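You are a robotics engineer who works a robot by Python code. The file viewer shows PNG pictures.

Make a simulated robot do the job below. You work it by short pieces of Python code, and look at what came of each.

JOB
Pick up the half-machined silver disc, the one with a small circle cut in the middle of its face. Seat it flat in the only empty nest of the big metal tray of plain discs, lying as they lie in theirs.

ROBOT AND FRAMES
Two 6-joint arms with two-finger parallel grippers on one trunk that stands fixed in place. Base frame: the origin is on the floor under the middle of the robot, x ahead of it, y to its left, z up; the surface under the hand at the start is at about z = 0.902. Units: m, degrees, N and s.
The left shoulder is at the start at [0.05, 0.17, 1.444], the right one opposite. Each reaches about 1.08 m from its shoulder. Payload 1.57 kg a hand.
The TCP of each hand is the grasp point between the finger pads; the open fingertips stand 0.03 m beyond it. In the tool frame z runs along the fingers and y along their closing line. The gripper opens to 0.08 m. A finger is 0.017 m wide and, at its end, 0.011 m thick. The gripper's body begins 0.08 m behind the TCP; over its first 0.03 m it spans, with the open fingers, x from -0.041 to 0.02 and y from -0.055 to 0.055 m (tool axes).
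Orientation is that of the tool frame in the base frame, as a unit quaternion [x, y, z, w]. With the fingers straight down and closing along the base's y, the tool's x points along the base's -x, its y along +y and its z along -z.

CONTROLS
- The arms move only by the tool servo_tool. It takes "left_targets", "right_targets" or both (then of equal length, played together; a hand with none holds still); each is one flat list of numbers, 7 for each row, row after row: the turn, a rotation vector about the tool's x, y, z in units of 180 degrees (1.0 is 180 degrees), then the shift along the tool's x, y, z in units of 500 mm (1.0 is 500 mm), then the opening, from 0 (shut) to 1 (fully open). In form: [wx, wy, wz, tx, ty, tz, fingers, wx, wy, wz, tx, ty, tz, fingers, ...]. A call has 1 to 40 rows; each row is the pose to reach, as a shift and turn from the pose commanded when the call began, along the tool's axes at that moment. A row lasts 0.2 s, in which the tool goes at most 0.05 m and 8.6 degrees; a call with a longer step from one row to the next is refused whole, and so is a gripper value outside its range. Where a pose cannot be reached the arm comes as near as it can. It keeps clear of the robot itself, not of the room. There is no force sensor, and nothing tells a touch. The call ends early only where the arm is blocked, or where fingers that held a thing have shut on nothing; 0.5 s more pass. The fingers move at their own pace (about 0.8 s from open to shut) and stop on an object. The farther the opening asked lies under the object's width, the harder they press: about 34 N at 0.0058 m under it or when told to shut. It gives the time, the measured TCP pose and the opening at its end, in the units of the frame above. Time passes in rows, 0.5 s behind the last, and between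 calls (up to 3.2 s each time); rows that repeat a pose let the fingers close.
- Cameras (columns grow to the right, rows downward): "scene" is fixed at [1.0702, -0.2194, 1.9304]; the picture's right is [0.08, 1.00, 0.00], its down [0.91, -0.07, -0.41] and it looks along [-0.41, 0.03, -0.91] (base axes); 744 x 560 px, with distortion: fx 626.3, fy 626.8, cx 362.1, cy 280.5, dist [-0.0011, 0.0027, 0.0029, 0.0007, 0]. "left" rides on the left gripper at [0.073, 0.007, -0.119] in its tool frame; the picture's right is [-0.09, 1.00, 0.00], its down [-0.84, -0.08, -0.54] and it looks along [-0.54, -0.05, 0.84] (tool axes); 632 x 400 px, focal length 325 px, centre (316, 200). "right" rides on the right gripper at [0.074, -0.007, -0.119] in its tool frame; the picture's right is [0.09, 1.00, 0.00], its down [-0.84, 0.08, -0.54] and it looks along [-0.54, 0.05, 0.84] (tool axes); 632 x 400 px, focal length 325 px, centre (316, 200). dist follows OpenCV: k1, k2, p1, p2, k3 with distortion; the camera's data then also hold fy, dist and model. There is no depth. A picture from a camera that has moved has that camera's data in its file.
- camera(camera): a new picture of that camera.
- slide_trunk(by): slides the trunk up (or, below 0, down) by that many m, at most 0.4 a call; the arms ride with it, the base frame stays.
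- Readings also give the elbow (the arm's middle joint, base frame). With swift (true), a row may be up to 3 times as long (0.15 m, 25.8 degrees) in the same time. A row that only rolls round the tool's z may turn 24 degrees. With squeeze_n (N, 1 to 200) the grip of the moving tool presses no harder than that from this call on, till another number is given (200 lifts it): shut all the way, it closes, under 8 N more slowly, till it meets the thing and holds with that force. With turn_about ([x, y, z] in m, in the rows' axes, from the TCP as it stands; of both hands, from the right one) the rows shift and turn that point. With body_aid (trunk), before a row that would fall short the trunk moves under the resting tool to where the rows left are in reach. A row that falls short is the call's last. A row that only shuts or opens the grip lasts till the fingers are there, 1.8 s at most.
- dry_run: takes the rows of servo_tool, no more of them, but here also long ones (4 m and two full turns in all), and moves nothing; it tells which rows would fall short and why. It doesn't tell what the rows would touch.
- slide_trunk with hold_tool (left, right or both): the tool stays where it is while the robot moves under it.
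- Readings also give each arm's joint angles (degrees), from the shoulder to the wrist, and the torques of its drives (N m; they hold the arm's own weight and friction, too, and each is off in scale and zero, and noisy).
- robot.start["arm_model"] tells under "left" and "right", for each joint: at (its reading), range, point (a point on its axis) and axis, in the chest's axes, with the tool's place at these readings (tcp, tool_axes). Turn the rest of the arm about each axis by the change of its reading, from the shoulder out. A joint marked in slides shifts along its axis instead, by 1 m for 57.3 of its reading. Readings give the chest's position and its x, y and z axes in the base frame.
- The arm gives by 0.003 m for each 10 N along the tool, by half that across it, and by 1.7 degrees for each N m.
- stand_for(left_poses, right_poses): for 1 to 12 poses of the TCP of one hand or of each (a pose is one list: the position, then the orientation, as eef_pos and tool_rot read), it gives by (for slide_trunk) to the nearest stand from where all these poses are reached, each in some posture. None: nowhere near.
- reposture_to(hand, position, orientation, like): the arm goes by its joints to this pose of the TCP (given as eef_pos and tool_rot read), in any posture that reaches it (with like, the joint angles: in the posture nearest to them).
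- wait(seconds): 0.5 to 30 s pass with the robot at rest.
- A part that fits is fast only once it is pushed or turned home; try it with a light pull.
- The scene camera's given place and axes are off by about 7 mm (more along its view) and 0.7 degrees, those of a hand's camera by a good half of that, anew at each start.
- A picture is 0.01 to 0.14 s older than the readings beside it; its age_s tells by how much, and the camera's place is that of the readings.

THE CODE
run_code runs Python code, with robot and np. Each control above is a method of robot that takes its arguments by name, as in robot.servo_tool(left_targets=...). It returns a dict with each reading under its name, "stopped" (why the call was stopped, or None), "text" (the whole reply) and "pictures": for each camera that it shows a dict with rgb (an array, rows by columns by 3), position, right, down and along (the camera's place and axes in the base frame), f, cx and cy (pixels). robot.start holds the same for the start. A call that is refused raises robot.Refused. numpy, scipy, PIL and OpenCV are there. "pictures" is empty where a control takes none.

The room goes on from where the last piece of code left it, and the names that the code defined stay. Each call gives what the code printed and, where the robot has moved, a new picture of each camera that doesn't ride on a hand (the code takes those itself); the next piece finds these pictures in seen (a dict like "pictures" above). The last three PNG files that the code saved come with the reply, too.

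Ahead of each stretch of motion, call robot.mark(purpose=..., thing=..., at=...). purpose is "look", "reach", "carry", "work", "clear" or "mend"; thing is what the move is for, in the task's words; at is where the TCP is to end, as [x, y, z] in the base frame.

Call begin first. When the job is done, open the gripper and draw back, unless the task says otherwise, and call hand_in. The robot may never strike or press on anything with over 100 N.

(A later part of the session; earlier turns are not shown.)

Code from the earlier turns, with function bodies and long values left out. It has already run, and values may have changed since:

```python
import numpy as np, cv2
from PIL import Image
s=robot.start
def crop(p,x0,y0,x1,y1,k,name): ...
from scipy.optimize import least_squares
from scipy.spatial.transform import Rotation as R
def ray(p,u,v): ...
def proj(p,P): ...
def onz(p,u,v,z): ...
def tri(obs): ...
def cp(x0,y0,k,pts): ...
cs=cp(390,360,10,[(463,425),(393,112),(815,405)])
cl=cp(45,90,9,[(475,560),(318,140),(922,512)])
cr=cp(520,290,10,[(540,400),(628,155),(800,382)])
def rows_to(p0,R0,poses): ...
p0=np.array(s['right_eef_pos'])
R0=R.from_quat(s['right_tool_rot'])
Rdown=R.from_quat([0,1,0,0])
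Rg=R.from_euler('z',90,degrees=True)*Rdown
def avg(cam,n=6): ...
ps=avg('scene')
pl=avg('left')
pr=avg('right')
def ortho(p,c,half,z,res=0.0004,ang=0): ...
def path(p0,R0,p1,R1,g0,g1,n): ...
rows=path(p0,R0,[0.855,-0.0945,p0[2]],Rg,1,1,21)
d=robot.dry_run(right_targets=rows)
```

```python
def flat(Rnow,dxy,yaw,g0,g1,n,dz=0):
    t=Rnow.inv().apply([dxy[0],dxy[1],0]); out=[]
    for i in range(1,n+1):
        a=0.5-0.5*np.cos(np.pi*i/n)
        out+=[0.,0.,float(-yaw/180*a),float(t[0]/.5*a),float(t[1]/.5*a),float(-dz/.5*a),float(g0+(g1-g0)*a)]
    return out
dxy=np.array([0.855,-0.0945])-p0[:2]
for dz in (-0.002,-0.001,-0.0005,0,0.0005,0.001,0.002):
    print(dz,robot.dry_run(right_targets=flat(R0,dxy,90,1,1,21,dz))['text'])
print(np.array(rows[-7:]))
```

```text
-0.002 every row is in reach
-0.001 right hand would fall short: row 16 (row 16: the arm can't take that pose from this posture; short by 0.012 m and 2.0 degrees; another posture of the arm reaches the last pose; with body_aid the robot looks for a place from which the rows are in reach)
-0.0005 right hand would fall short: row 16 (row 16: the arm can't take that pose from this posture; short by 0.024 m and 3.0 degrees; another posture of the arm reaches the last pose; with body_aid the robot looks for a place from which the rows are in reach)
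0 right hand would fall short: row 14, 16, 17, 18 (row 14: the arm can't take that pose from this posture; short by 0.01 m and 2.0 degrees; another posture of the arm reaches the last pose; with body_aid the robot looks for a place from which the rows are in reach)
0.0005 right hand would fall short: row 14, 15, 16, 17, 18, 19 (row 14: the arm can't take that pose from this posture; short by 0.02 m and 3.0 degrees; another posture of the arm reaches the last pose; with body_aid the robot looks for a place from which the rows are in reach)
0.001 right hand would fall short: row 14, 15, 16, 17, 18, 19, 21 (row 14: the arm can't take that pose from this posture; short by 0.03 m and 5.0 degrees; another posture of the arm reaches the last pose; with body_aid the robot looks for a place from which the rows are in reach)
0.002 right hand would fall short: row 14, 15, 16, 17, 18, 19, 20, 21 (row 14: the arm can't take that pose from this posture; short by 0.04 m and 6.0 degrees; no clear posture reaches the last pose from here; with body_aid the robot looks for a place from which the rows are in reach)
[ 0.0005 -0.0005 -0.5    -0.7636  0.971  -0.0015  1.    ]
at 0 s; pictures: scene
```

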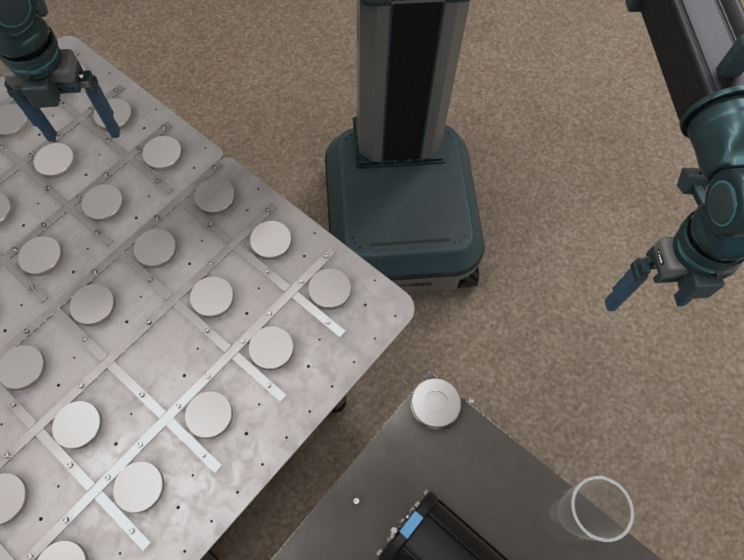

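```python
def best_dz(Rnow,dxy,yaw,g0,g1,n,rng=np.arange(-0.005,0.00501,0.0005)):
    ok=[dz for dz in rng if 'every row' in robot.dry_run(right_targets=flat(Rnow,dxy,yaw,g0,g1,n,dz))['text']]
    print('ok dz',np.round(ok,4))
    return ok[len(ok)//2] if ok else None
dz=best_dz(R0,dxy,90,1,1,21)
if dz is not None:
    robot.mark(purpose='reach',thing='half-machined silver disc',at=[0.855,-0.0945,1.012])
    r1=robot.servo_tool(right_targets=flat(R0,dxy,90,1,1,21,dz)); print(r1['text'])
    pr1=avg('right'); ps1=avg('scene'); pl1=avg('left')
    Image.fromarray(pr1['rgb']).resize((1264,800),Image.LANCZOS).save('a.png')
    Image.fromarray(pl1['rgb']).resize((1264,800),Image.LANCZOS).save('b.png')
    print({a:b for a,b in pr1.items() if 'rgb' not in a})
```

```text
ok dz [-0.003  -0.0025 -0.002  -0.0015]
clock: 4.2
left_eef_pos: [0.7933, 0.1701, 1.2228]
left_tool_rot: [-0.001, 1.0, 0.0, -0.001]
left_width: 0.08
left_joint angles: [0.0, 0.0, 10.4, 9.2, -0.1, -89.9, 0.1]
left_joint torques: [-0.04, 0.06, -0.24, 0.36, 0.0, -0.02, -0.01]
left_elbow: [0.6913, 0.1704, 1.4411]
right_eef_pos: [0.8352, -0.1138, 1.2222]
right_tool_rot: [-0.679, 0.735, 0.001, -0.003]
right_width: 0.0795
right_joint angles: [-4.1, 0.0, 11.1, 11.1, -0.2, -90.2, -81.4]
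right_joint torques: [0.23, 0.12, 0.03, -0.08, 0.08, 0.09, 0.06]
right_elbow: [0.7379, -0.1187, 1.4447]
right hand out of reach, approached as far as the arm can: row 19 (row 19: the arm can't take that pose from this posture; short by 0.016 m and 2.0 degrees)
right joints allow a turn about the tool's z of: [250.0, -90.0]
trunk travel left (down, up): [-0.949, 0.021]
chest position: [0.0031, -0.0018, 1.4436]
chest axes: [[1.0, 0.0, -0.0018], [0.0, 1.0, 0.0], [0.0018, 0.0, 1.0]]
{'position': array([ 0.8384, -0.1877,  1.3419]), 'right': array([-0.9999, -0.0151,  0.0051]), 'down': array([-0.0101,  0.8428,  0.5381]), 'along': array([-0.0124,  0.538 , -0.8428]), 'f': 324.9, 'cx': 316.0, 'cy': 200.0, 'age_s': 0.092}
at 4 s; pictures: scene, a.png, b.png
```

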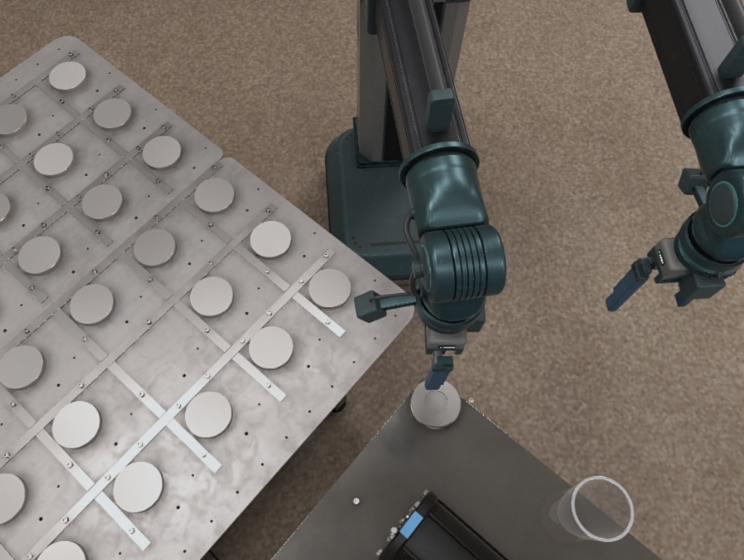

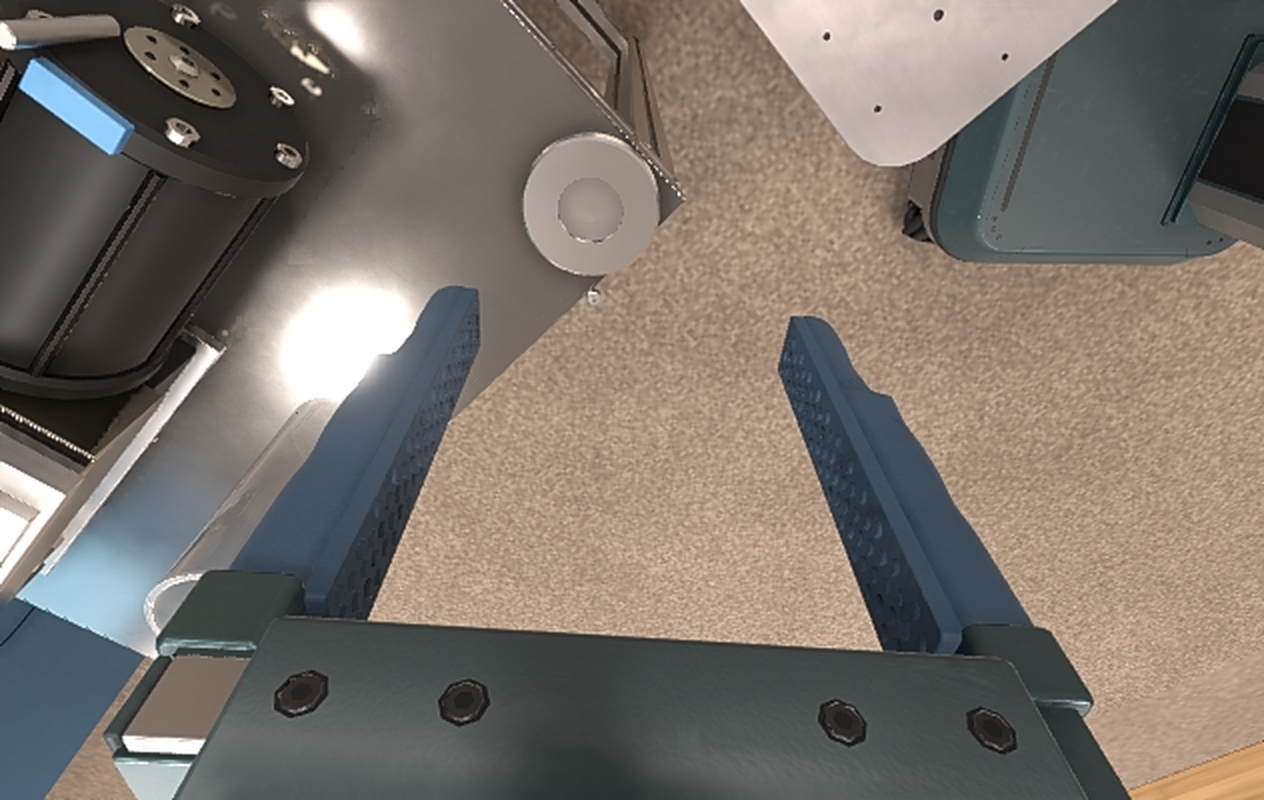

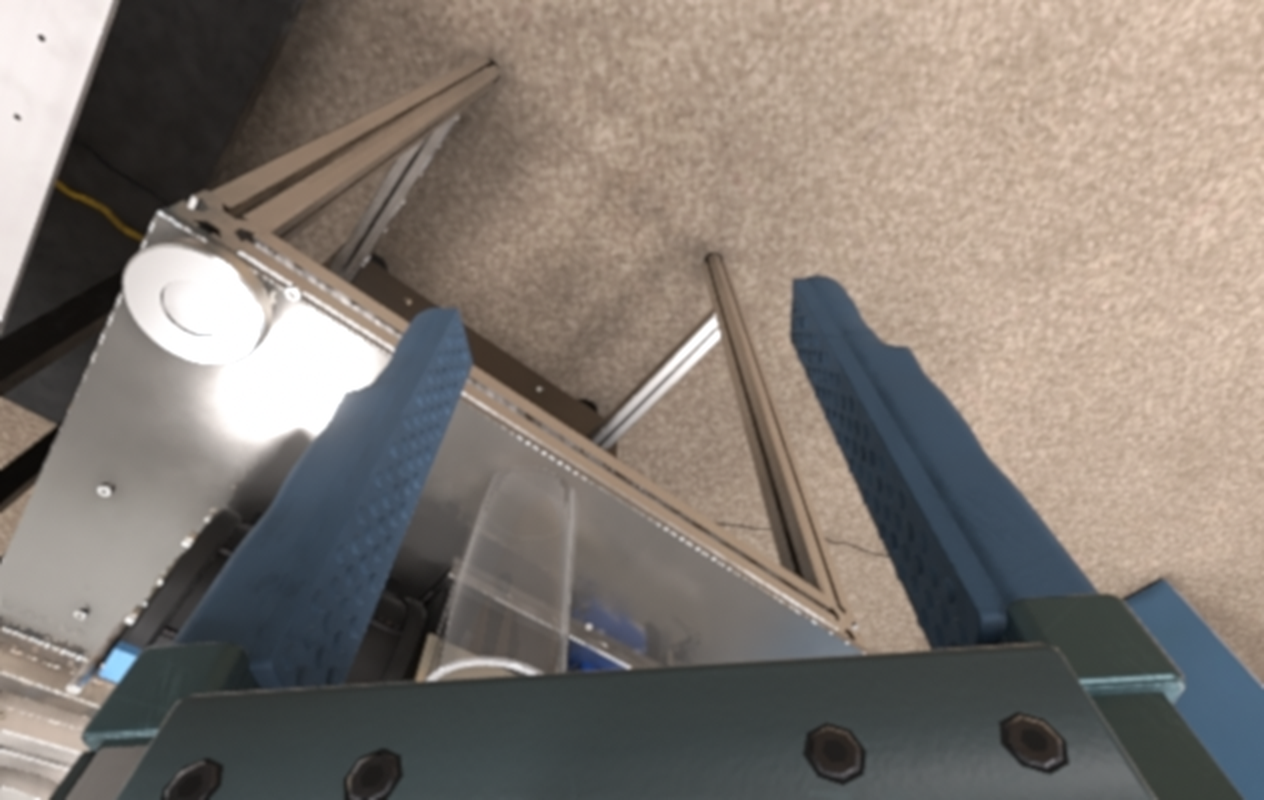

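```python
h=lambda u,v:(u/2-.5,v/2-.5)
print('label',tri([(ps1,*h(823,1051)),(pr1,*h(77,106)),(pl1,*h(118,663))]))
print('motor foot',onz(pr1,*h(308,165),0.985),onz(pr1,*h(308,165),1.04))
print('disc',tri([(ps,*cs[0]),(pr1,*h(591,205)),(pl,*cl[0]),(pr,*cr[0])]))
print('corner',tri([(ps,*cs[1]),(pr1,*h(685,199)),(pl,*cl[1]),(pr,*cr[1])]))
print('glass rim',tri([(ps1,*h(1205,1017)),(pl1,*h(490,700))]))
crop(pr1,245,50,355,160,10,'a.png')
crop(pr,200,130,270,200,12,'b.png')
crop(pr1,370,145,440,215,12,'c.png')
def pose(r,hand='right'): return np.array(r[hand+'_eef_pos']),R.from_quat(r[hand+'_tool_rot'])
p1,R1=pose(r1)
for x in(0.0085,-0.0085):
  for y in (-0.04,0.04):
    print(x,y,proj(pr1,p1+R1.apply([x,y,0.03])),proj(pr,p0+R0.apply([x,y,0.03])))
```

```text
label (array([ 1.0293, -0.1543,  1.1003]), [array([ 1.1, -3.2]), array([-7.5, -6.3]), array([ 3.2, -0.5])])
motor foot [ 1.0069 -0.1056  0.985 ] [ 0.9809 -0.1182  1.04  ]
disc (array([ 0.8567, -0.0917,  0.99  ]), [array([-0.4, -1.4]), array([ 0.9, -3.4]), array([4. , 1.2]), array([0.9, 1.3])])
corner (array([ 0.8053, -0.0943,  0.9789]), [array([ 0.1, -0.9]), array([ 1.1, -4.9]), array([4.3, 1.9]), array([2.2, 1. ])])
glass rim (array([1.033 , 0.0711, 1.1355]), [array([0.5, 0.2]), array([-0.4, -0.2])])
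0.0085 -0.04 [[239.4783 141.6625]] [[234.5829 134.2069]]
0.0085 0.04 [[399.7654 155.7796]] [[395.9952 148.2483]]
-0.0085 -0.04 [[240.5455 172.2905]] [[236.0107 165.3741]]
-0.0085 0.04 [[392.3111 184.9456]] [[388.7334 177.9372]]
at 4 s; pictures: a.png, b.png, c.png
```

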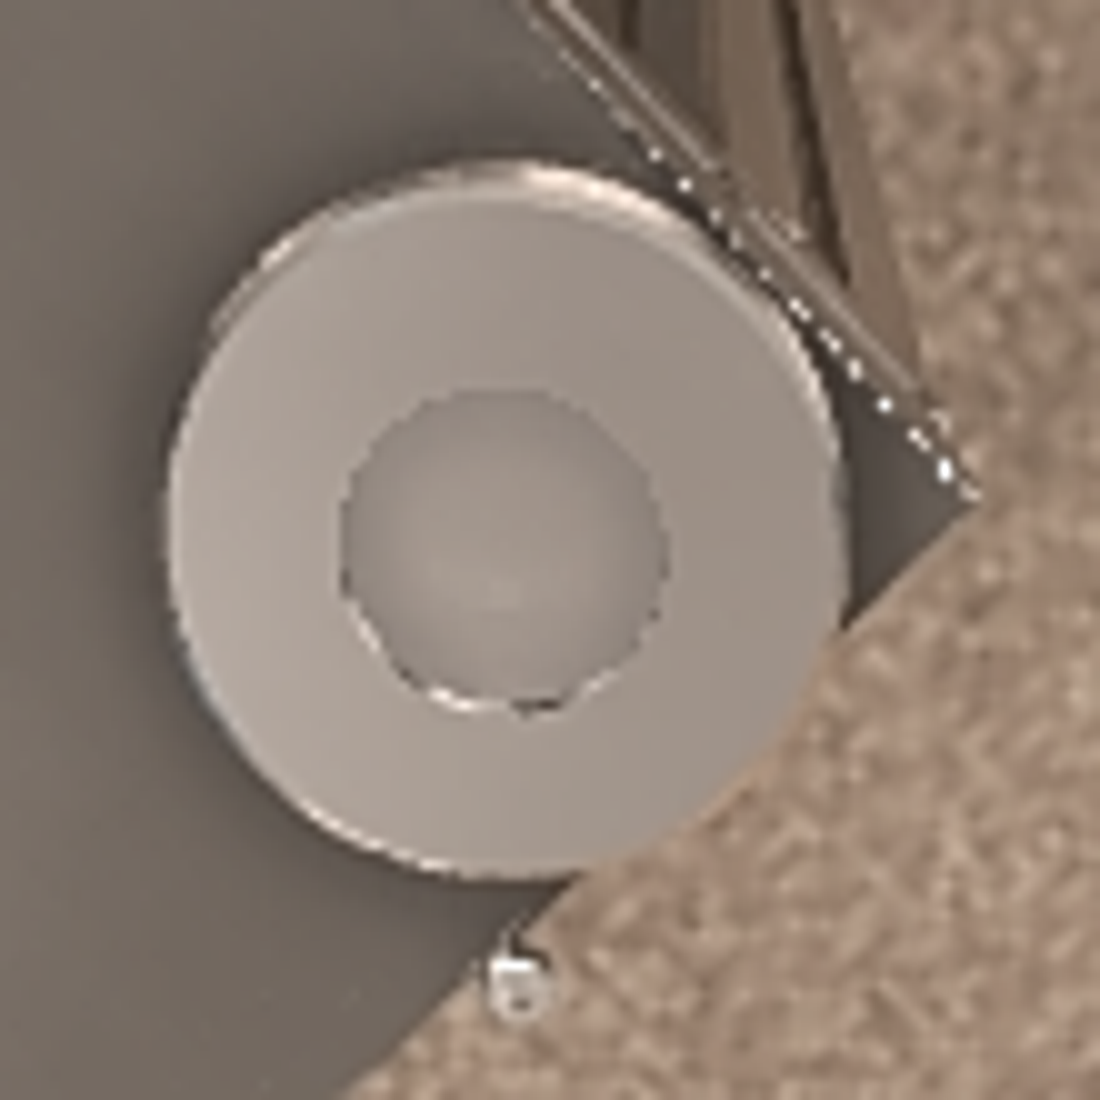

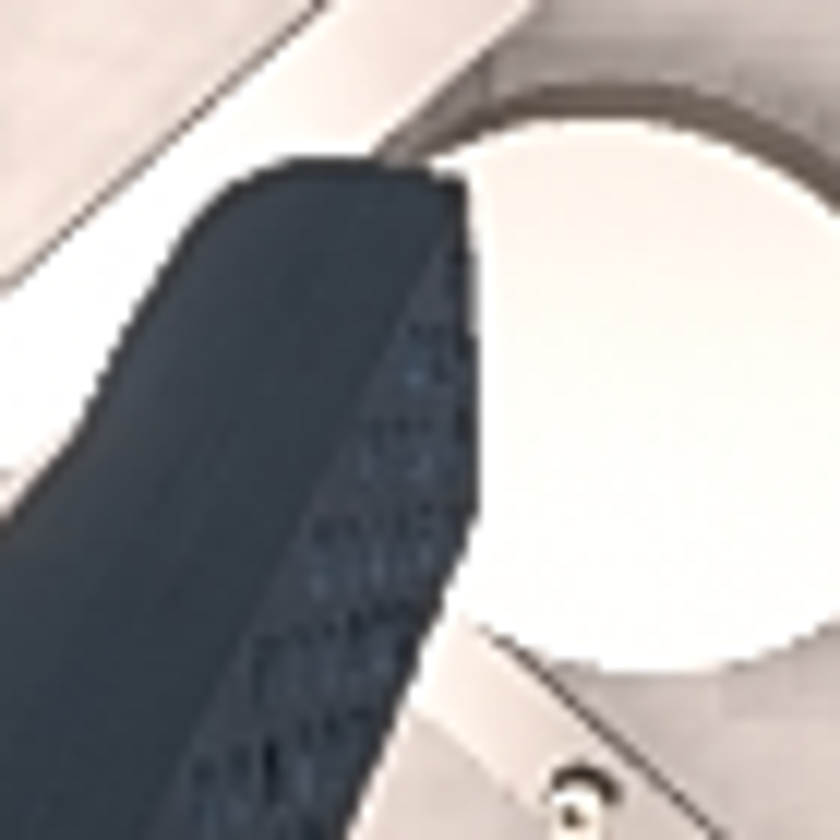

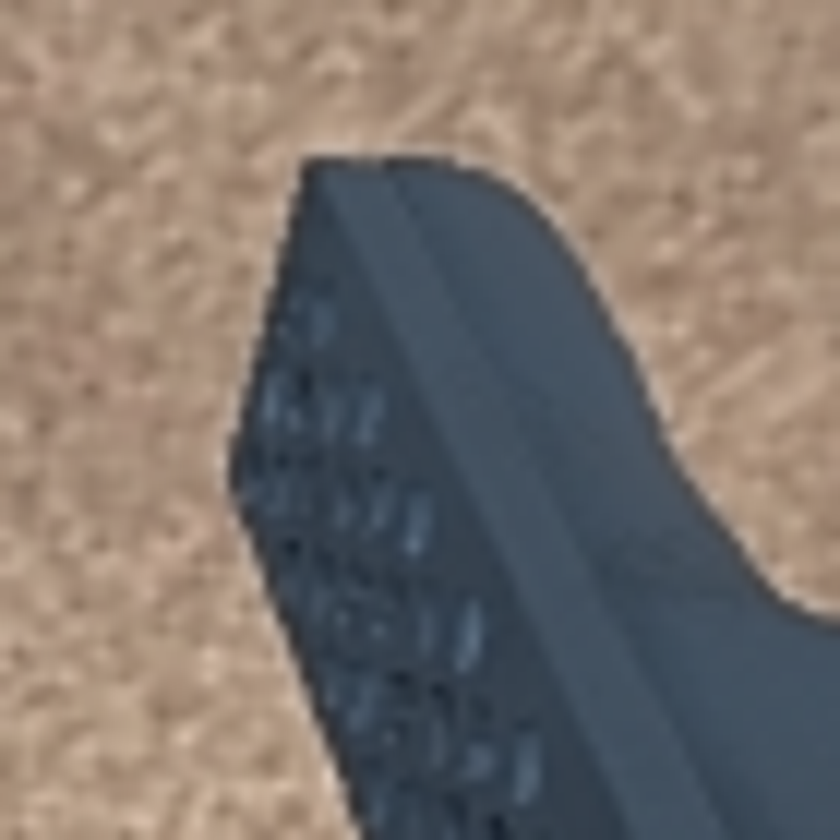

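```python
robot.mark(purpose='reach',thing='half-machined silver disc',at=[0.856,-0.092,1.012])
r2=robot.slide_trunk(by=-0.177); print(r2['text'])
pr2=avg('right'); ps2=avg('scene'); pl2=avg('left')
Image.fromarray(pr2['rgb']).resize((1264,800),Image.LANCZOS).save('a.png')
Image.fromarray(pl2['rgb']).resize((1264,800),Image.LANCZOS).save('b.png')
print({a:b for a,b in pr2.items() if 'rgb' not in a})
p2,R2=pose(r2); print(R2.inv().apply(pr2['position']-p2),R1.inv().apply(pr1['position']-p1),R0.inv().apply(pr['position']-p0))
for p,Rr in((pr,R0),(pr1,R1),(pr2,R2)): print(Rr.inv().apply([p['right'],p['down'],p['along']]))
```

```text
clock: 6.8
left_eef_pos: [0.7939, 0.17, 1.0452]
left_tool_rot: [-0.001, 1.0, 0.0, -0.001]
left_width: 0.08
left_joint angles: [0.0, 0.0, 10.4, 9.2, -0.1, -89.9, 0.1]
left_joint torques: [0.02, 0.05, 0.43, 0.31, -0.01, -0.02, -0.01]
left_elbow: [0.6891, 0.169, 1.2661]
right_eef_pos: [0.8367, -0.116, 1.0451]
right_tool_rot: [-0.678, 0.735, 0.001, -0.003]
right_width: 0.0795
right_joint angles: [-4.0, 0.0, 11.1, 11.1, -0.2, -90.2, -81.4]
right_joint torques: [-0.54, 0.08, 0.49, 0.36, -0.03, 0.02, 0.04]
right_elbow: [0.7347, -0.1225, 1.2674]
trunk travel left (down, up): [-0.772, 0.198]
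chest position: [0.0023, -0.0011, 1.2655]
chest axes: [[1.0, 0.0, -0.0017], [0.0, 1.0, -0.0001], [0.0017, 0.0001, 1.0]]
{'position': array([ 0.8384, -0.1882,  1.1646]), 'right': array([-0.9999, -0.0122,  0.004 ]), 'down': array([-0.0081,  0.841 ,  0.5409]), 'along': array([-0.01  ,  0.5408, -0.841 ]), 'f': 324.9, 'cx': 316.0, 'cy': 200.0, 'age_s': 0.098}
[ 0.0722 -0.0068 -0.1193] [ 0.0738 -0.0084 -0.1195] [ 0.071  -0.0059 -0.1204]
[[ 0.0923  0.9957  0.0003]
 [-0.8359  0.0776 -0.5434]
 [-0.5412  0.0499  0.8394]]
[[ 0.0941  0.9956  0.0007]
 [-0.8377  0.0797 -0.5402]
 [-0.5379  0.0502  0.8415]]
[[ 0.0927  0.9957  0.0018]
 [-0.836   0.0788 -0.543 ]
 [-0.5408  0.0489  0.8396]]
at 7 s; pictures: scene, a.png, b.png
```

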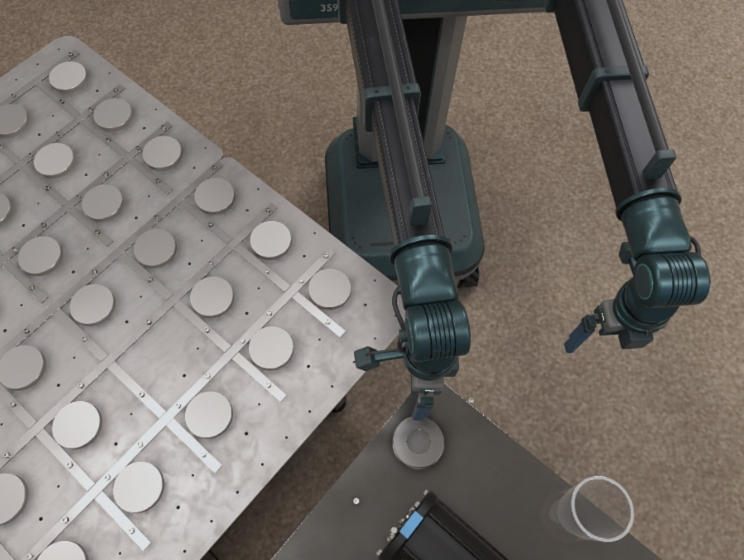

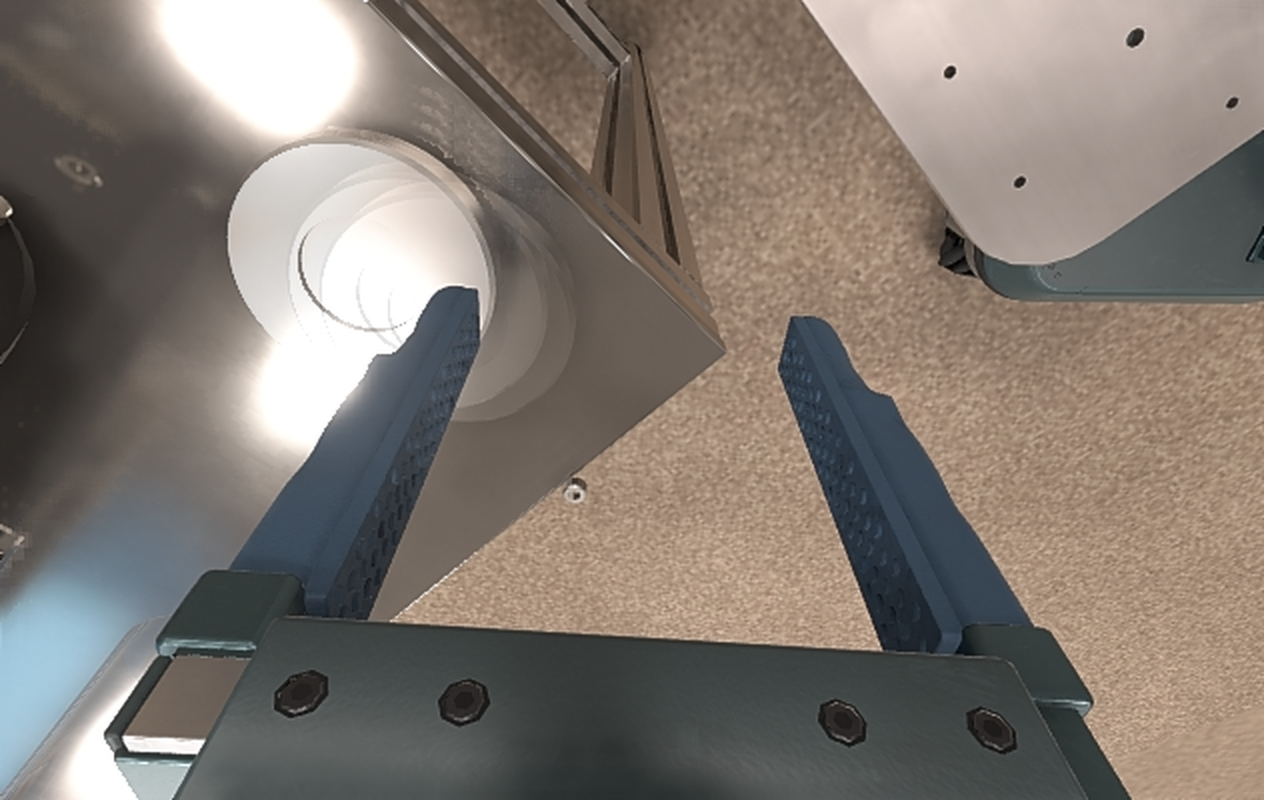

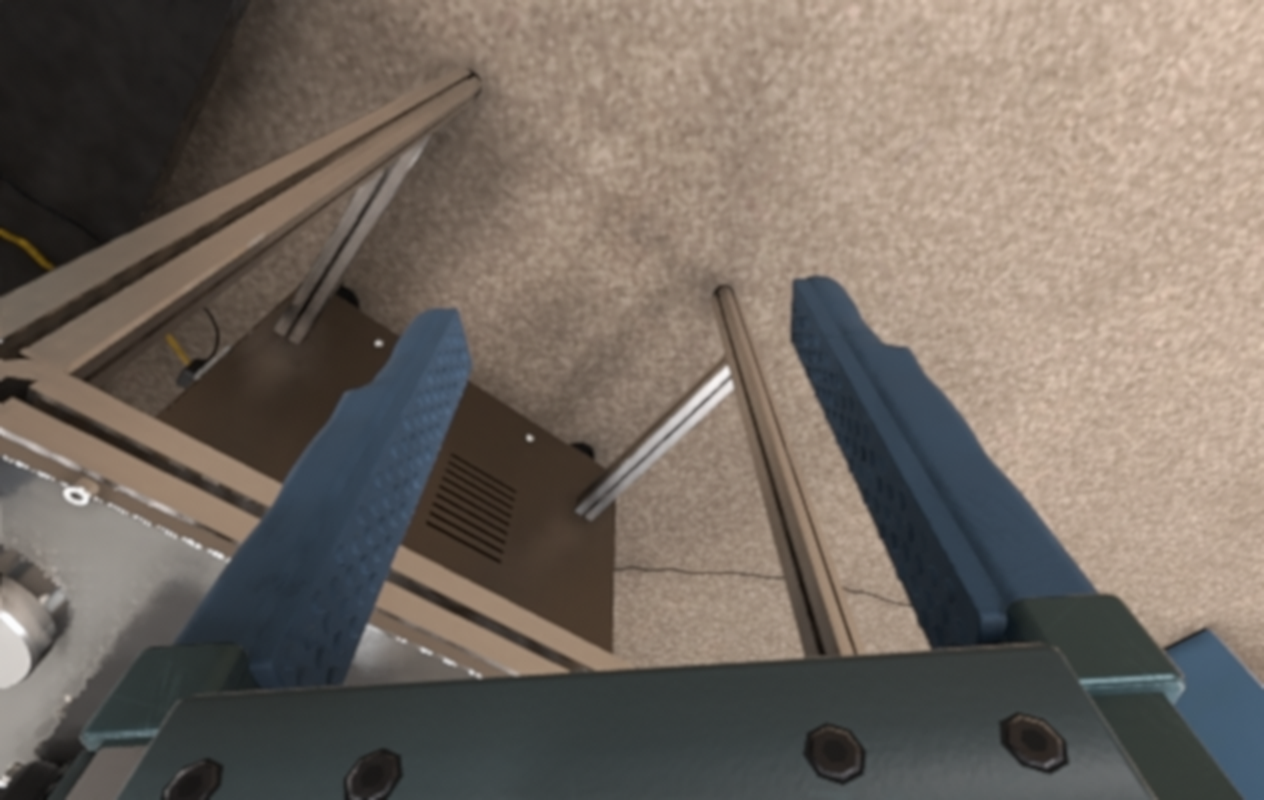

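```python
L=[robot.camera(camera='right') for i in range(8)]
for q in L: print(q.get('clock'),np.abs(cv2.GaussianBlur(q['pictures']['right']['rgb'].astype(float),(0,0),2)-cv2.GaussianBlur(L[0]['pictures']['right']['rgb'].astype(float),(0,0),2)).max(), q['pictures']['right']['position'])
pr2=avg('right'); ps2=avg('scene'); pl2=avg('left')
Image.fromarray(pr2['rgb']).resize((1264,800),Image.LANCZOS).save('a.png')
crop(pr2,100,50,270,200,7,'b.png')
crop(ps2,370,380,490,490,9,'c.png')
```

```text
None 0.0 [ 0.8384 -0.1882  1.1646]
None 12.769188336662864 [ 0.8384 -0.1882  1.1646]
None 20.612684234644377 [ 0.8384 -0.1882  1.1646]
None 15.382267997359293 [ 0.8384 -0.1882  1.1646]
None 13.003815075170507 [ 0.8384 -0.1882  1.1646]
None 4.599520315842341 [ 0.8384 -0.1882  1.1646]
None 29.073121372729247 [ 0.8384 -0.1882  1.1646]
None 17.762346304627613 [ 0.8384 -0.1882  1.1646]
at 7 s; pictures: a.png, b.png, c.png
```

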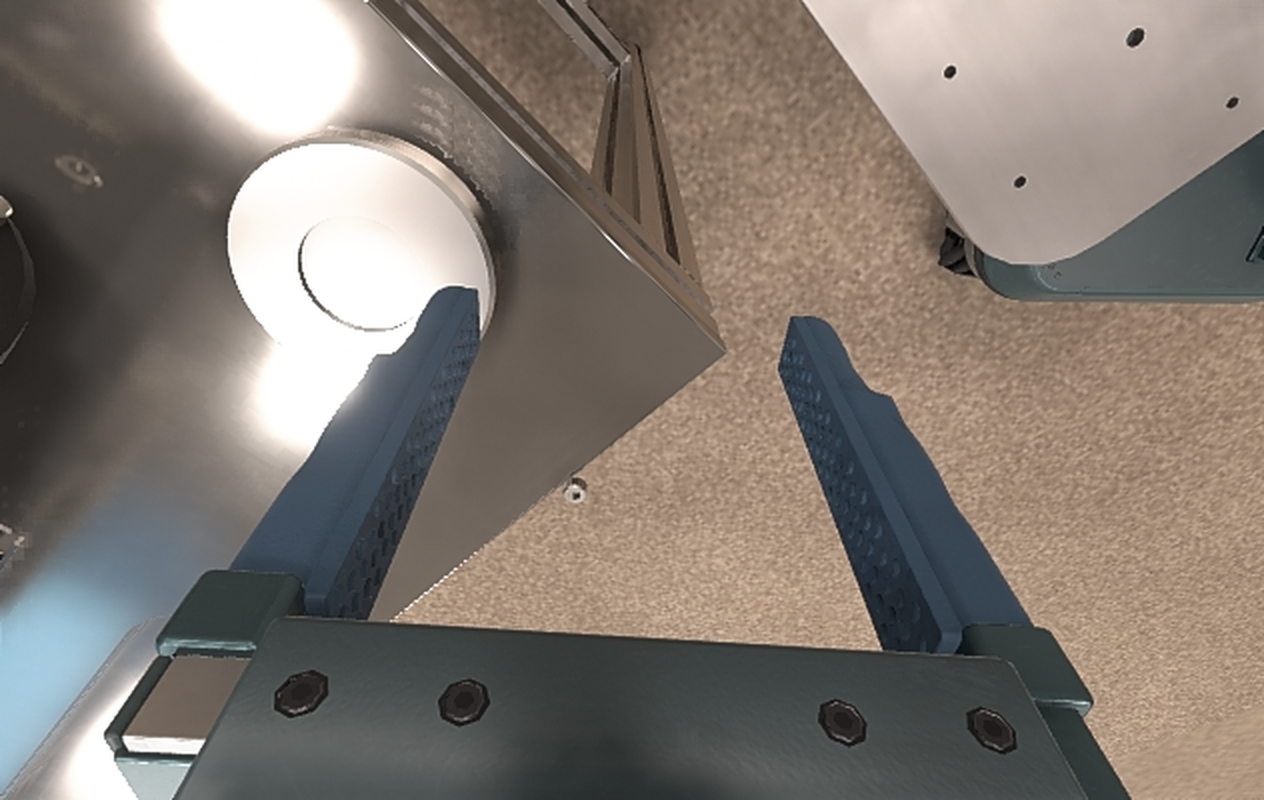

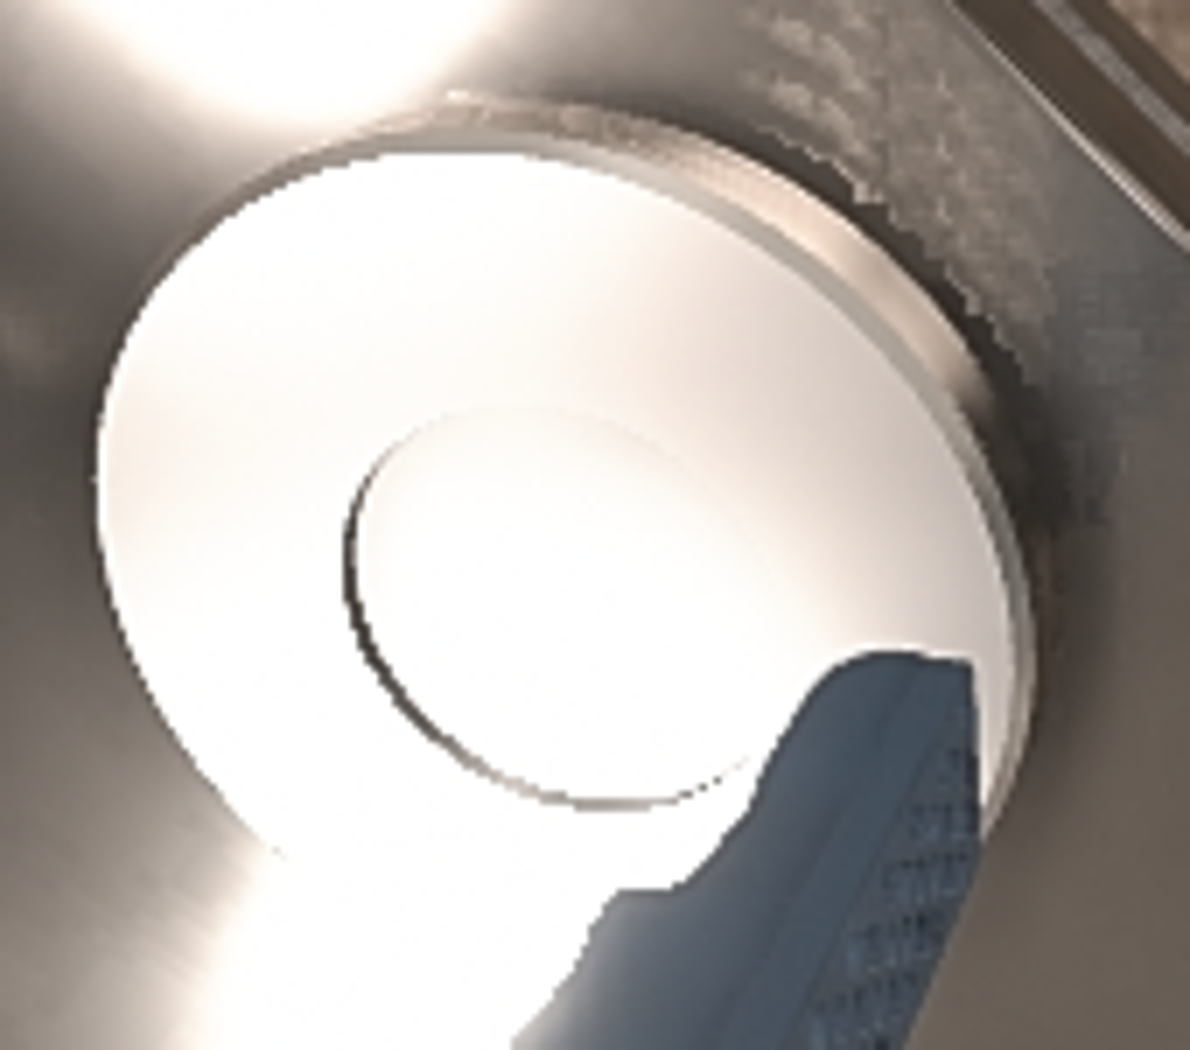

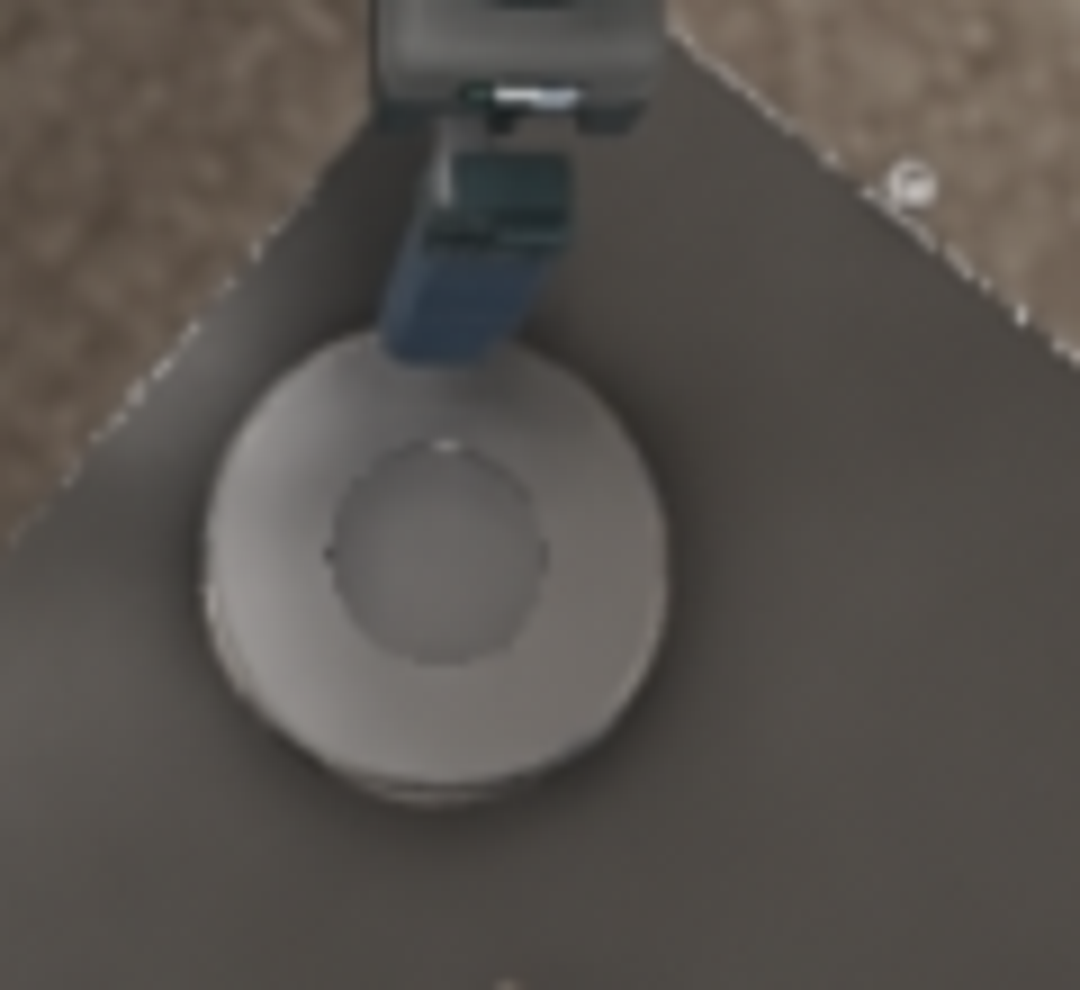

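```python
def gray(p): return p['rgbf'].mean(2)
def blob(p,u,v,rad=4):
    g=gray(p)
    for it in range(3):
        ui,vi=int(round(u)),int(round(v)); w=g[vi-rad:vi+rad+1,ui-rad:ui+rad+1]
        bg=np.median(np.r_[w[0],w[-1],w[:,0],w[:,-1]]); d=np.clip(bg-w-0.2*(bg-w.min()),0,None)
        yy,xx=np.mgrid[-rad:rad+1,-rad:rad+1]; u,v=ui+(d*xx).sum()/d.sum(),vi+(d*yy).sum()/d.sum()
    return u,v
sift=cv2.SIFT_create(contrastThreshold=0.015)
mask=np.full((400,632),255,np.uint8)
cv2.fillPoly(mask,[np.array([(40,400),(95,275),(210,135),(248,135),(248,180),(195,300),(430,315),(380,185),(390,150),(420,150),(535,305),(580,400)])],0)
def match(a,b):
    k1,d1=sift.detectAndCompute(cv2.cvtColor(a['rgb'],cv2.COLOR_RGB2GRAY),mask);k2,d2=sift.detectAndCompute(cv2.cvtColor(b['rgb'],cv2.COLOR_RGB2GRAY),mask)
    m=[x for x,y in cv2.BFMatcher().knnMatch(d1,d2,k=2) if x.distance<0.7*y.distance]
    return np.array([k1[x.queryIdx].pt for x in m])-.25,np.array([k2[x.trainIdx].pt for x in m])-.25
A,B=match(pr1,pr2); print(len(A))
def res(e):
    d=A-e; d/=np.linalg.norm(d,axis=1)[:,None]; q=B-A
    return q[:,0]*d[:,1]-q[:,1]*d[:,0]
f=least_squares(res,[316,-8],loss='cauchy',f_scale=0.3); print('FOE',f.x,np.median(abs(f.fun)),(abs(f.fun)<0.5).sum())
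print('nominal',proj(pr1,pr1['position']+[-0.0017,0,-1]),proj(pr2,pr2['position']+[-0.0017,0,-1]))
H1=[blob(pr1,*h(*q)) for q in [(826,36),(878,108),(938,15),(1005,57)]]
H2=[blob(pr2,*h(*q),6) for q in [(950,72),(1020,182),(1135,37),(1232,102)]]
HS=[blob(ps,*h(*q),3) for q in [(750,677),(791,631),(731,609),(750,561)]]
for a,b,c in zip(H1,H2,HS): print(np.round([a,b,c],2).ravel(),tri([(pr1,*a),(pr2,*b)]),onz(ps,*c,0.902))
crop(pr2,340,150,380,190,20,'a.png');crop(pr1,320,80,360,120,20,'b.png')
crop(ps2,340,470,470,560,9,'c.png')
```

```text
373
FOE [307.1014  -7.9838] 0.21958623292795743 327
nominal [[314.6893  -7.4261]] [[315.1114  -8.9541]]
[412.96  17.78 474.59  35.6  374.59 338.05] (array([ 0.7207, -0.1632,  0.9   ]), [array([-0.4,  1. ]), array([ 0.8, -1.5])]) [ 0.7208 -0.1709  0.902 ]
[438.41  54.05 509.62  90.54 394.86 315.42] (array([ 0.6818, -0.1242,  0.9002]), [array([-0.4,  0.7]), array([ 0.8, -1. ])]) [ 0.6819 -0.1319  0.902 ]
[468.86   7.08 567.42  18.41 364.83 304.4 ] (array([ 0.656 , -0.1749,  0.8978]), [array([-0.3,  1.1]), array([ 0.9, -1.7])]) [ 0.6571 -0.1829  0.902 ]
[501.96  27.96 615.75  50.98 374.44 279.9 ] (array([ 0.6097, -0.1539,  0.8976]), [array([-0.4,  1. ]), array([ 1. , -1.5])]) [ 0.6111 -0.1619  0.902 ]
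at 7 s; pictures: a.png, b.png, c.png
```

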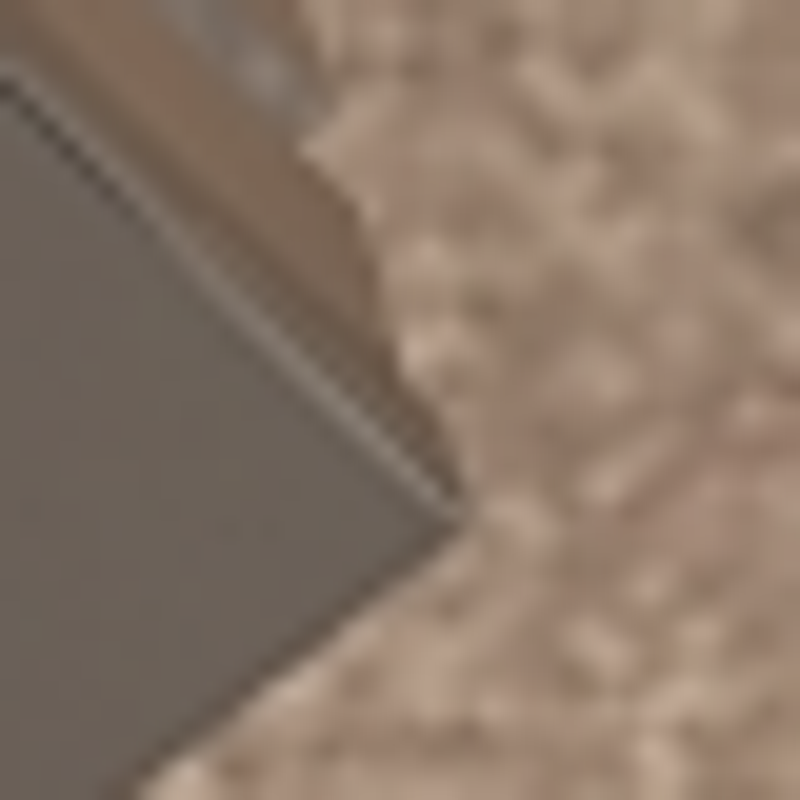

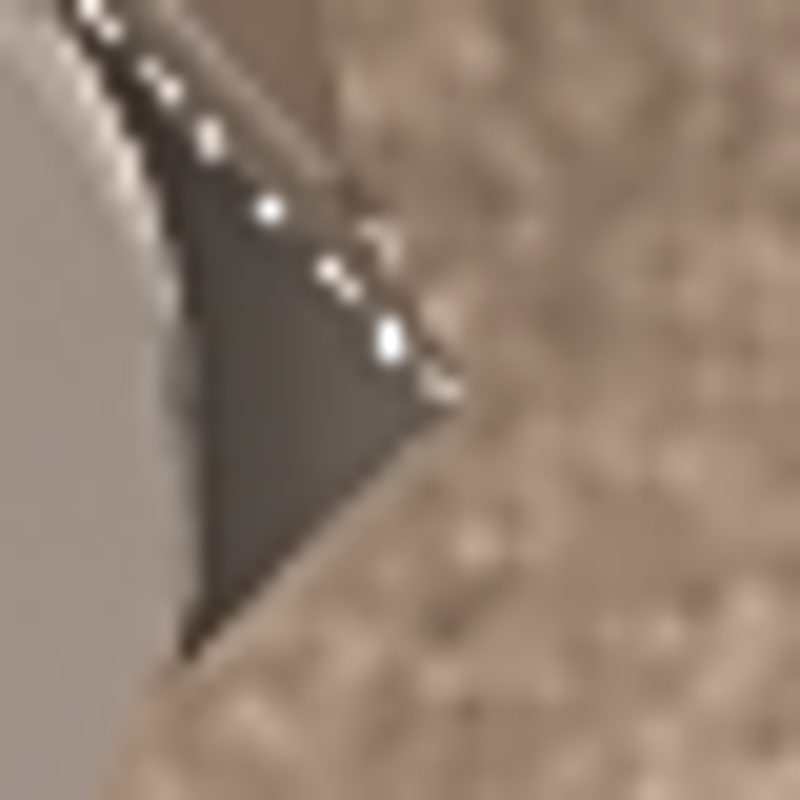

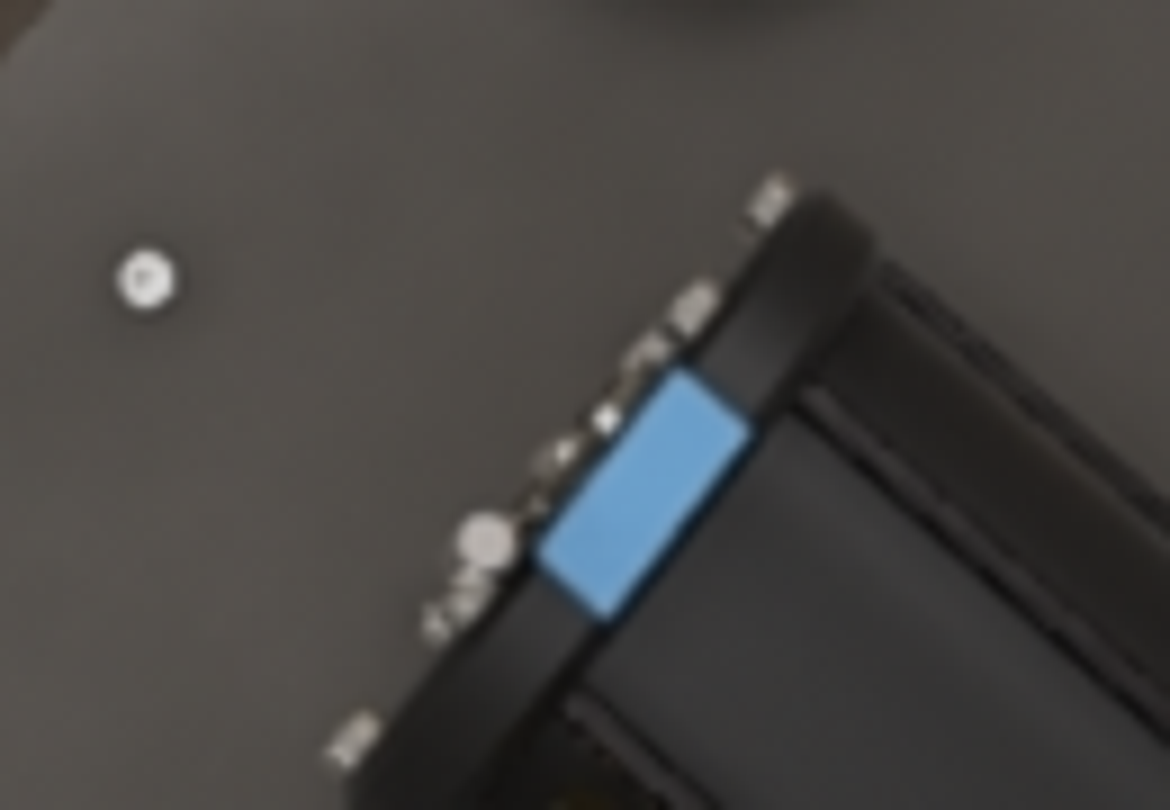

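```python
# tray holes in scene
g=gray(ps); dd=cv2.medianBlur(g.astype(np.uint8),9).astype(float)-g
tm=np.zeros(g.shape,np.uint8); cv2.fillPoly(tm,[np.array([(5,150),(120,150),(130,95),(405,305),(195,553),(5,553)])],1)
from scipy.ndimage import maximum_filter
pk=np.argwhere((dd==maximum_filter(dd,7))&(dd>55)&(tm>0))
obs={}; pts={}; kind={}
for i,(v,u) in enumerate(pk):
    a=blob(ps,u,v,3); X=onz(ps,*a,0.902); q=proj(pr,X)[0]
    if 8<q[0]<622 and 8<q[1]<300 and mask[int(q[1]),int(q[0])]:
        gg=gray(pr); ui,vi=int(q[0]),int(q[1]); w=gg[vi-5:vi+6,ui-5:ui+6]; j=np.unravel_index(w.argmin(),w.shape)
        if np.median(w)-w.min()>50 and w.max()-np.median(w)<30:
            b=blob(pr,ui-5+j[1],vi-5+j[0],4); X,e=tri([(ps,*a),(pr,*b)])
            if np.abs(e).max()<2 and X[2]<0.909: obs['h%d'%i]=[('s',a),('r0',b)]; pts['h%d'%i]=X; kind['h%d'%i]='tray'
print(len(obs))
HR=[blob(pr,*h(*q),3) for q in [(1074,467),(1141,434),(1096,405),(1151,358)]]
for i in range(4): n='H%d'%i; obs[n]=[('s',HS[i]),('r0',HR[i]),('r1',H1[i]),('r2',H2[i])]; pts[n]=onz(ps,*HS[i],0.902); kind[n]='tray'
obs['corner']=[('s',cs[1]),('r0',cr[1]),('r1',cp(320,80,20,[(465,400)])[0]),('r2',cp(340,150,20,[(472,522)])[0])]; pts['corner']=np.array([.805,-.095,.978]); kind['corner']='free'
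obs['screw']=[('s',cs[2]),('r0',cr[2]),('r1',cp(245,50,10,[(520,990)])[0]),('r2',h(575,494))]; pts['screw']=np.array([.857,-.038,.981]); kind['screw']='free'
good=np.where(abs(f.fun)<0.6)[0]; rs=np.random.RandomState(0); c=0
for i in rs.permutation(good):
    X,e=tri([(pr1,*A[i]),(pr2,*B[i])])
    if abs(X[2])<0.12:
        n='c%d'%i; obs[n]=[('r1',A[i]),('r2',B[i])]; pts[n]=onz(pr1,*A[i],0); kind[n]='floor'; c+=1
        if c>=50: break
cams={'s':ps,'r0':pr,'r1':pr1,'r2':pr2}
tcam=dict(position=np.array([0.0737,-0.007,-0.1192]),right=np.array([0.093,0.9957,0.0005]),down=np.array([-0.8365,0.0785,-0.5422]),along=np.array([-0.54,0.0499,0.8402]),f=324.9,cx=316.,cy=200.)
def corr(p,x):
    M=np.array([p['right'],p['down'],p['along']]).T; U,_,Vt=np.linalg.svd(M); M=U@Vt
    q=dict(p); q['position']=np.array(p['position'])+M@x[3:6]; M=M@R.from_rotvec(x[:3]).as_matrix()
    q['right'],q['down'],q['along']=M.T; return q
tips=np.array([(238.4,144.3),(239.4,172.6),(394.9,157.7),(388.6,184.5)])
def BA(verbose=True,tipw=0.6):
    names=list(obs); rk=[k for k in cams if k!='s']; n0=12+6*len(rk)+3
    O={k:(np.array([i for i,n in enumerate(names) for kk,uv in obs[n] if kk==k],int),np.array([uv for n in names for kk,uv in obs[n] if kk==k])) for k in cams}
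    kd=np.array([kind[n] for n in names])
    def un(x):
        C={'s':corr(ps,x[:6])}
        for j,k in enumerate(rk): C[k]=corr(cams[k],x[6:12]+x[12+6*j:18+6*j])
        return C,x[n0:].reshape(-1,3)
    def F(x):
        C,P=un(x); zt,hw,tz=x[n0-3:n0]
        r=[x[:3]/.012,x[3:6]/[.007,.007,.012],x[6:9]/.007,x[9:12]/.004]
        for j in range(len(rk)): r+=[x[12+6*j:15+6*j]/.002,x[15+6*j:18+6*j]/.0006]
        for k in C:
            if len(O[k][0]): r.append(((proj(C[k],P[O[k][0]])-O[k][1])/0.35).ravel())
        r+=[(P[kd=='tray',2]-zt)/.0005,P[kd=='floor',2]/.005,[(hw-.008)/.001,(tz-.03)/.0006]]
        T=np.array([(hw,-.03975,tz),(-hw,-.03975,tz),(hw,.03975,tz),(-hw,.03975,tz)])
        r.append(((proj(corr(tcam,x[6:12]),T)-tips)/tipw).ravel())
        return np.concatenate(r)
    x0=np.r_[np.zeros(n0-3),.902,.008,.03,np.array([pts[n] for n in names]).ravel()]
    o=least_squares(F,x0,loss='soft_l1',f_scale=2,x_scale=1e-3,max_nfev=60); C,P=un(o.x)
    if verbose:
        print('rms',np.sqrt(np.mean(o.fun**2)),'scene',o.x[:6],'right',o.x[6:12]); print(o.x[12:n0-3].reshape(-1,6),o.x[n0-3:n0],'tips',o.fun[-8:]*tipw)
        for n,X in zip(names,P):
            if kind[n]=='free' or n[0]=='H': print(n,X,[np.round(proj(C[k],X)[0]-uv,1) for k,uv in obs[n]])
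    return C,o.x,dict(zip(names,P))
C,xb,P=BA(tipw=50)
C,xb,P=BA()
```

```text
30
rms 0.6054109389082455 scene [-0.0016  0.0061 -0.0081 -0.0025 -0.0028 -0.0038] right [-0.0032  0.0047 -0.0026 -0.0004 -0.003  -0.0016]
[[ 0.0004 -0.     -0.0003  0.0001 -0.0001  0.0001]
 [-0.0013 -0.0001  0.0004 -0.0001  0.0003  0.0001]
 [ 0.0005  0.0005 -0.0003  0.0001 -0.0002 -0.0003]] [0.8963 0.008  0.03  ] tips [-1.2599  2.8152 -1.2181  2.8695  0.2371  3.4828 -0.3452  3.6214]
H0 [ 0.7186 -0.1655  0.8963] [array([0. , 0.1]), array([ 0. , -0.1]), array([-0. ,  0.1]), array([ 0.1, -0. ])]
H1 [ 0.6788 -0.1262  0.8963] [array([0.1, 0. ]), array([-0.1,  0. ]), array([ 0.1, -0. ]), array([-0.,  0.])]
H2 [ 0.6543 -0.1778  0.8964] [array([0.1, 0. ]), array([ 0. , -0.1]), array([-0. ,  0.1]), array([-0. , -0.1])]
H3 [ 0.6077 -0.1568  0.8963] [array([0.1, 0. ]), array([-0.1,  0. ]), array([0., 0.]), array([0., 0.])]
corner [ 0.8044 -0.0889  0.9748] [array([-0.1, -0.1]), array([ 0.3, -0.2]), array([-0.2, -0.2]), array([-0. ,  0.1])]
screw [ 0.8564 -0.03    0.9786] [array([-0.2,  0.2]), array([0.1, 0. ]), array([0.1, 0.2]), array([ 0. , -0.1])]
rms 0.609896006394652 scene [-0.0015  0.006  -0.0086 -0.0019 -0.0032 -0.0063] right [-0.0028  0.0048 -0.0024 -0.0007 -0.0012 -0.003 ]
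[[ 0.0004  0.0005 -0.0008  0.0002 -0.0002  0.    ]
 [-0.001  -0.0002  0.0001 -0.0002  0.0003  0.0001]
 [ 0.0008  0.0003 -0.0006  0.     -0.0004 -0.0003]] [0.8982 0.008  0.0301] tips [ 0.0747 -0.2348  0.0374 -0.3437  0.164   0.3675 -0.3322  0.3634]
H0 [ 0.719  -0.165   0.8982] [array([0. , 0.1]), array([ 0. , -0.1]), array([-0. ,  0.1]), array([ 0.1, -0. ])]
H1 [ 0.6792 -0.1257  0.8982] [array([0.1, 0. ]), array([-0.1,  0. ]), array([ 0.1, -0. ]), array([-0.,  0.])]
H2 [ 0.6547 -0.1773  0.8983] [array([0.1, 0. ]), array([ 0. , -0.1]), array([-0. ,  0.1]), array([-0. , -0.1])]
H3 [ 0.608  -0.1563  0.8982] [array([0.1, 0. ]), array([-0.1,  0. ]), array([0., 0.]), array([ 0., -0.])]
corner [ 0.8048 -0.0884  0.9768] [array([-0.1, -0.1]), array([ 0.3, -0.2]), array([-0.2, -0.2]), array([-0. ,  0.1])]
screw [ 0.8568 -0.0294  0.9806] [array([-0.2,  0.2]), array([0., 0.]), array([0.1, 0.2]), array([ 0. , -0.1])]
at 7 s; pictures: none, as the robot has not moved
```

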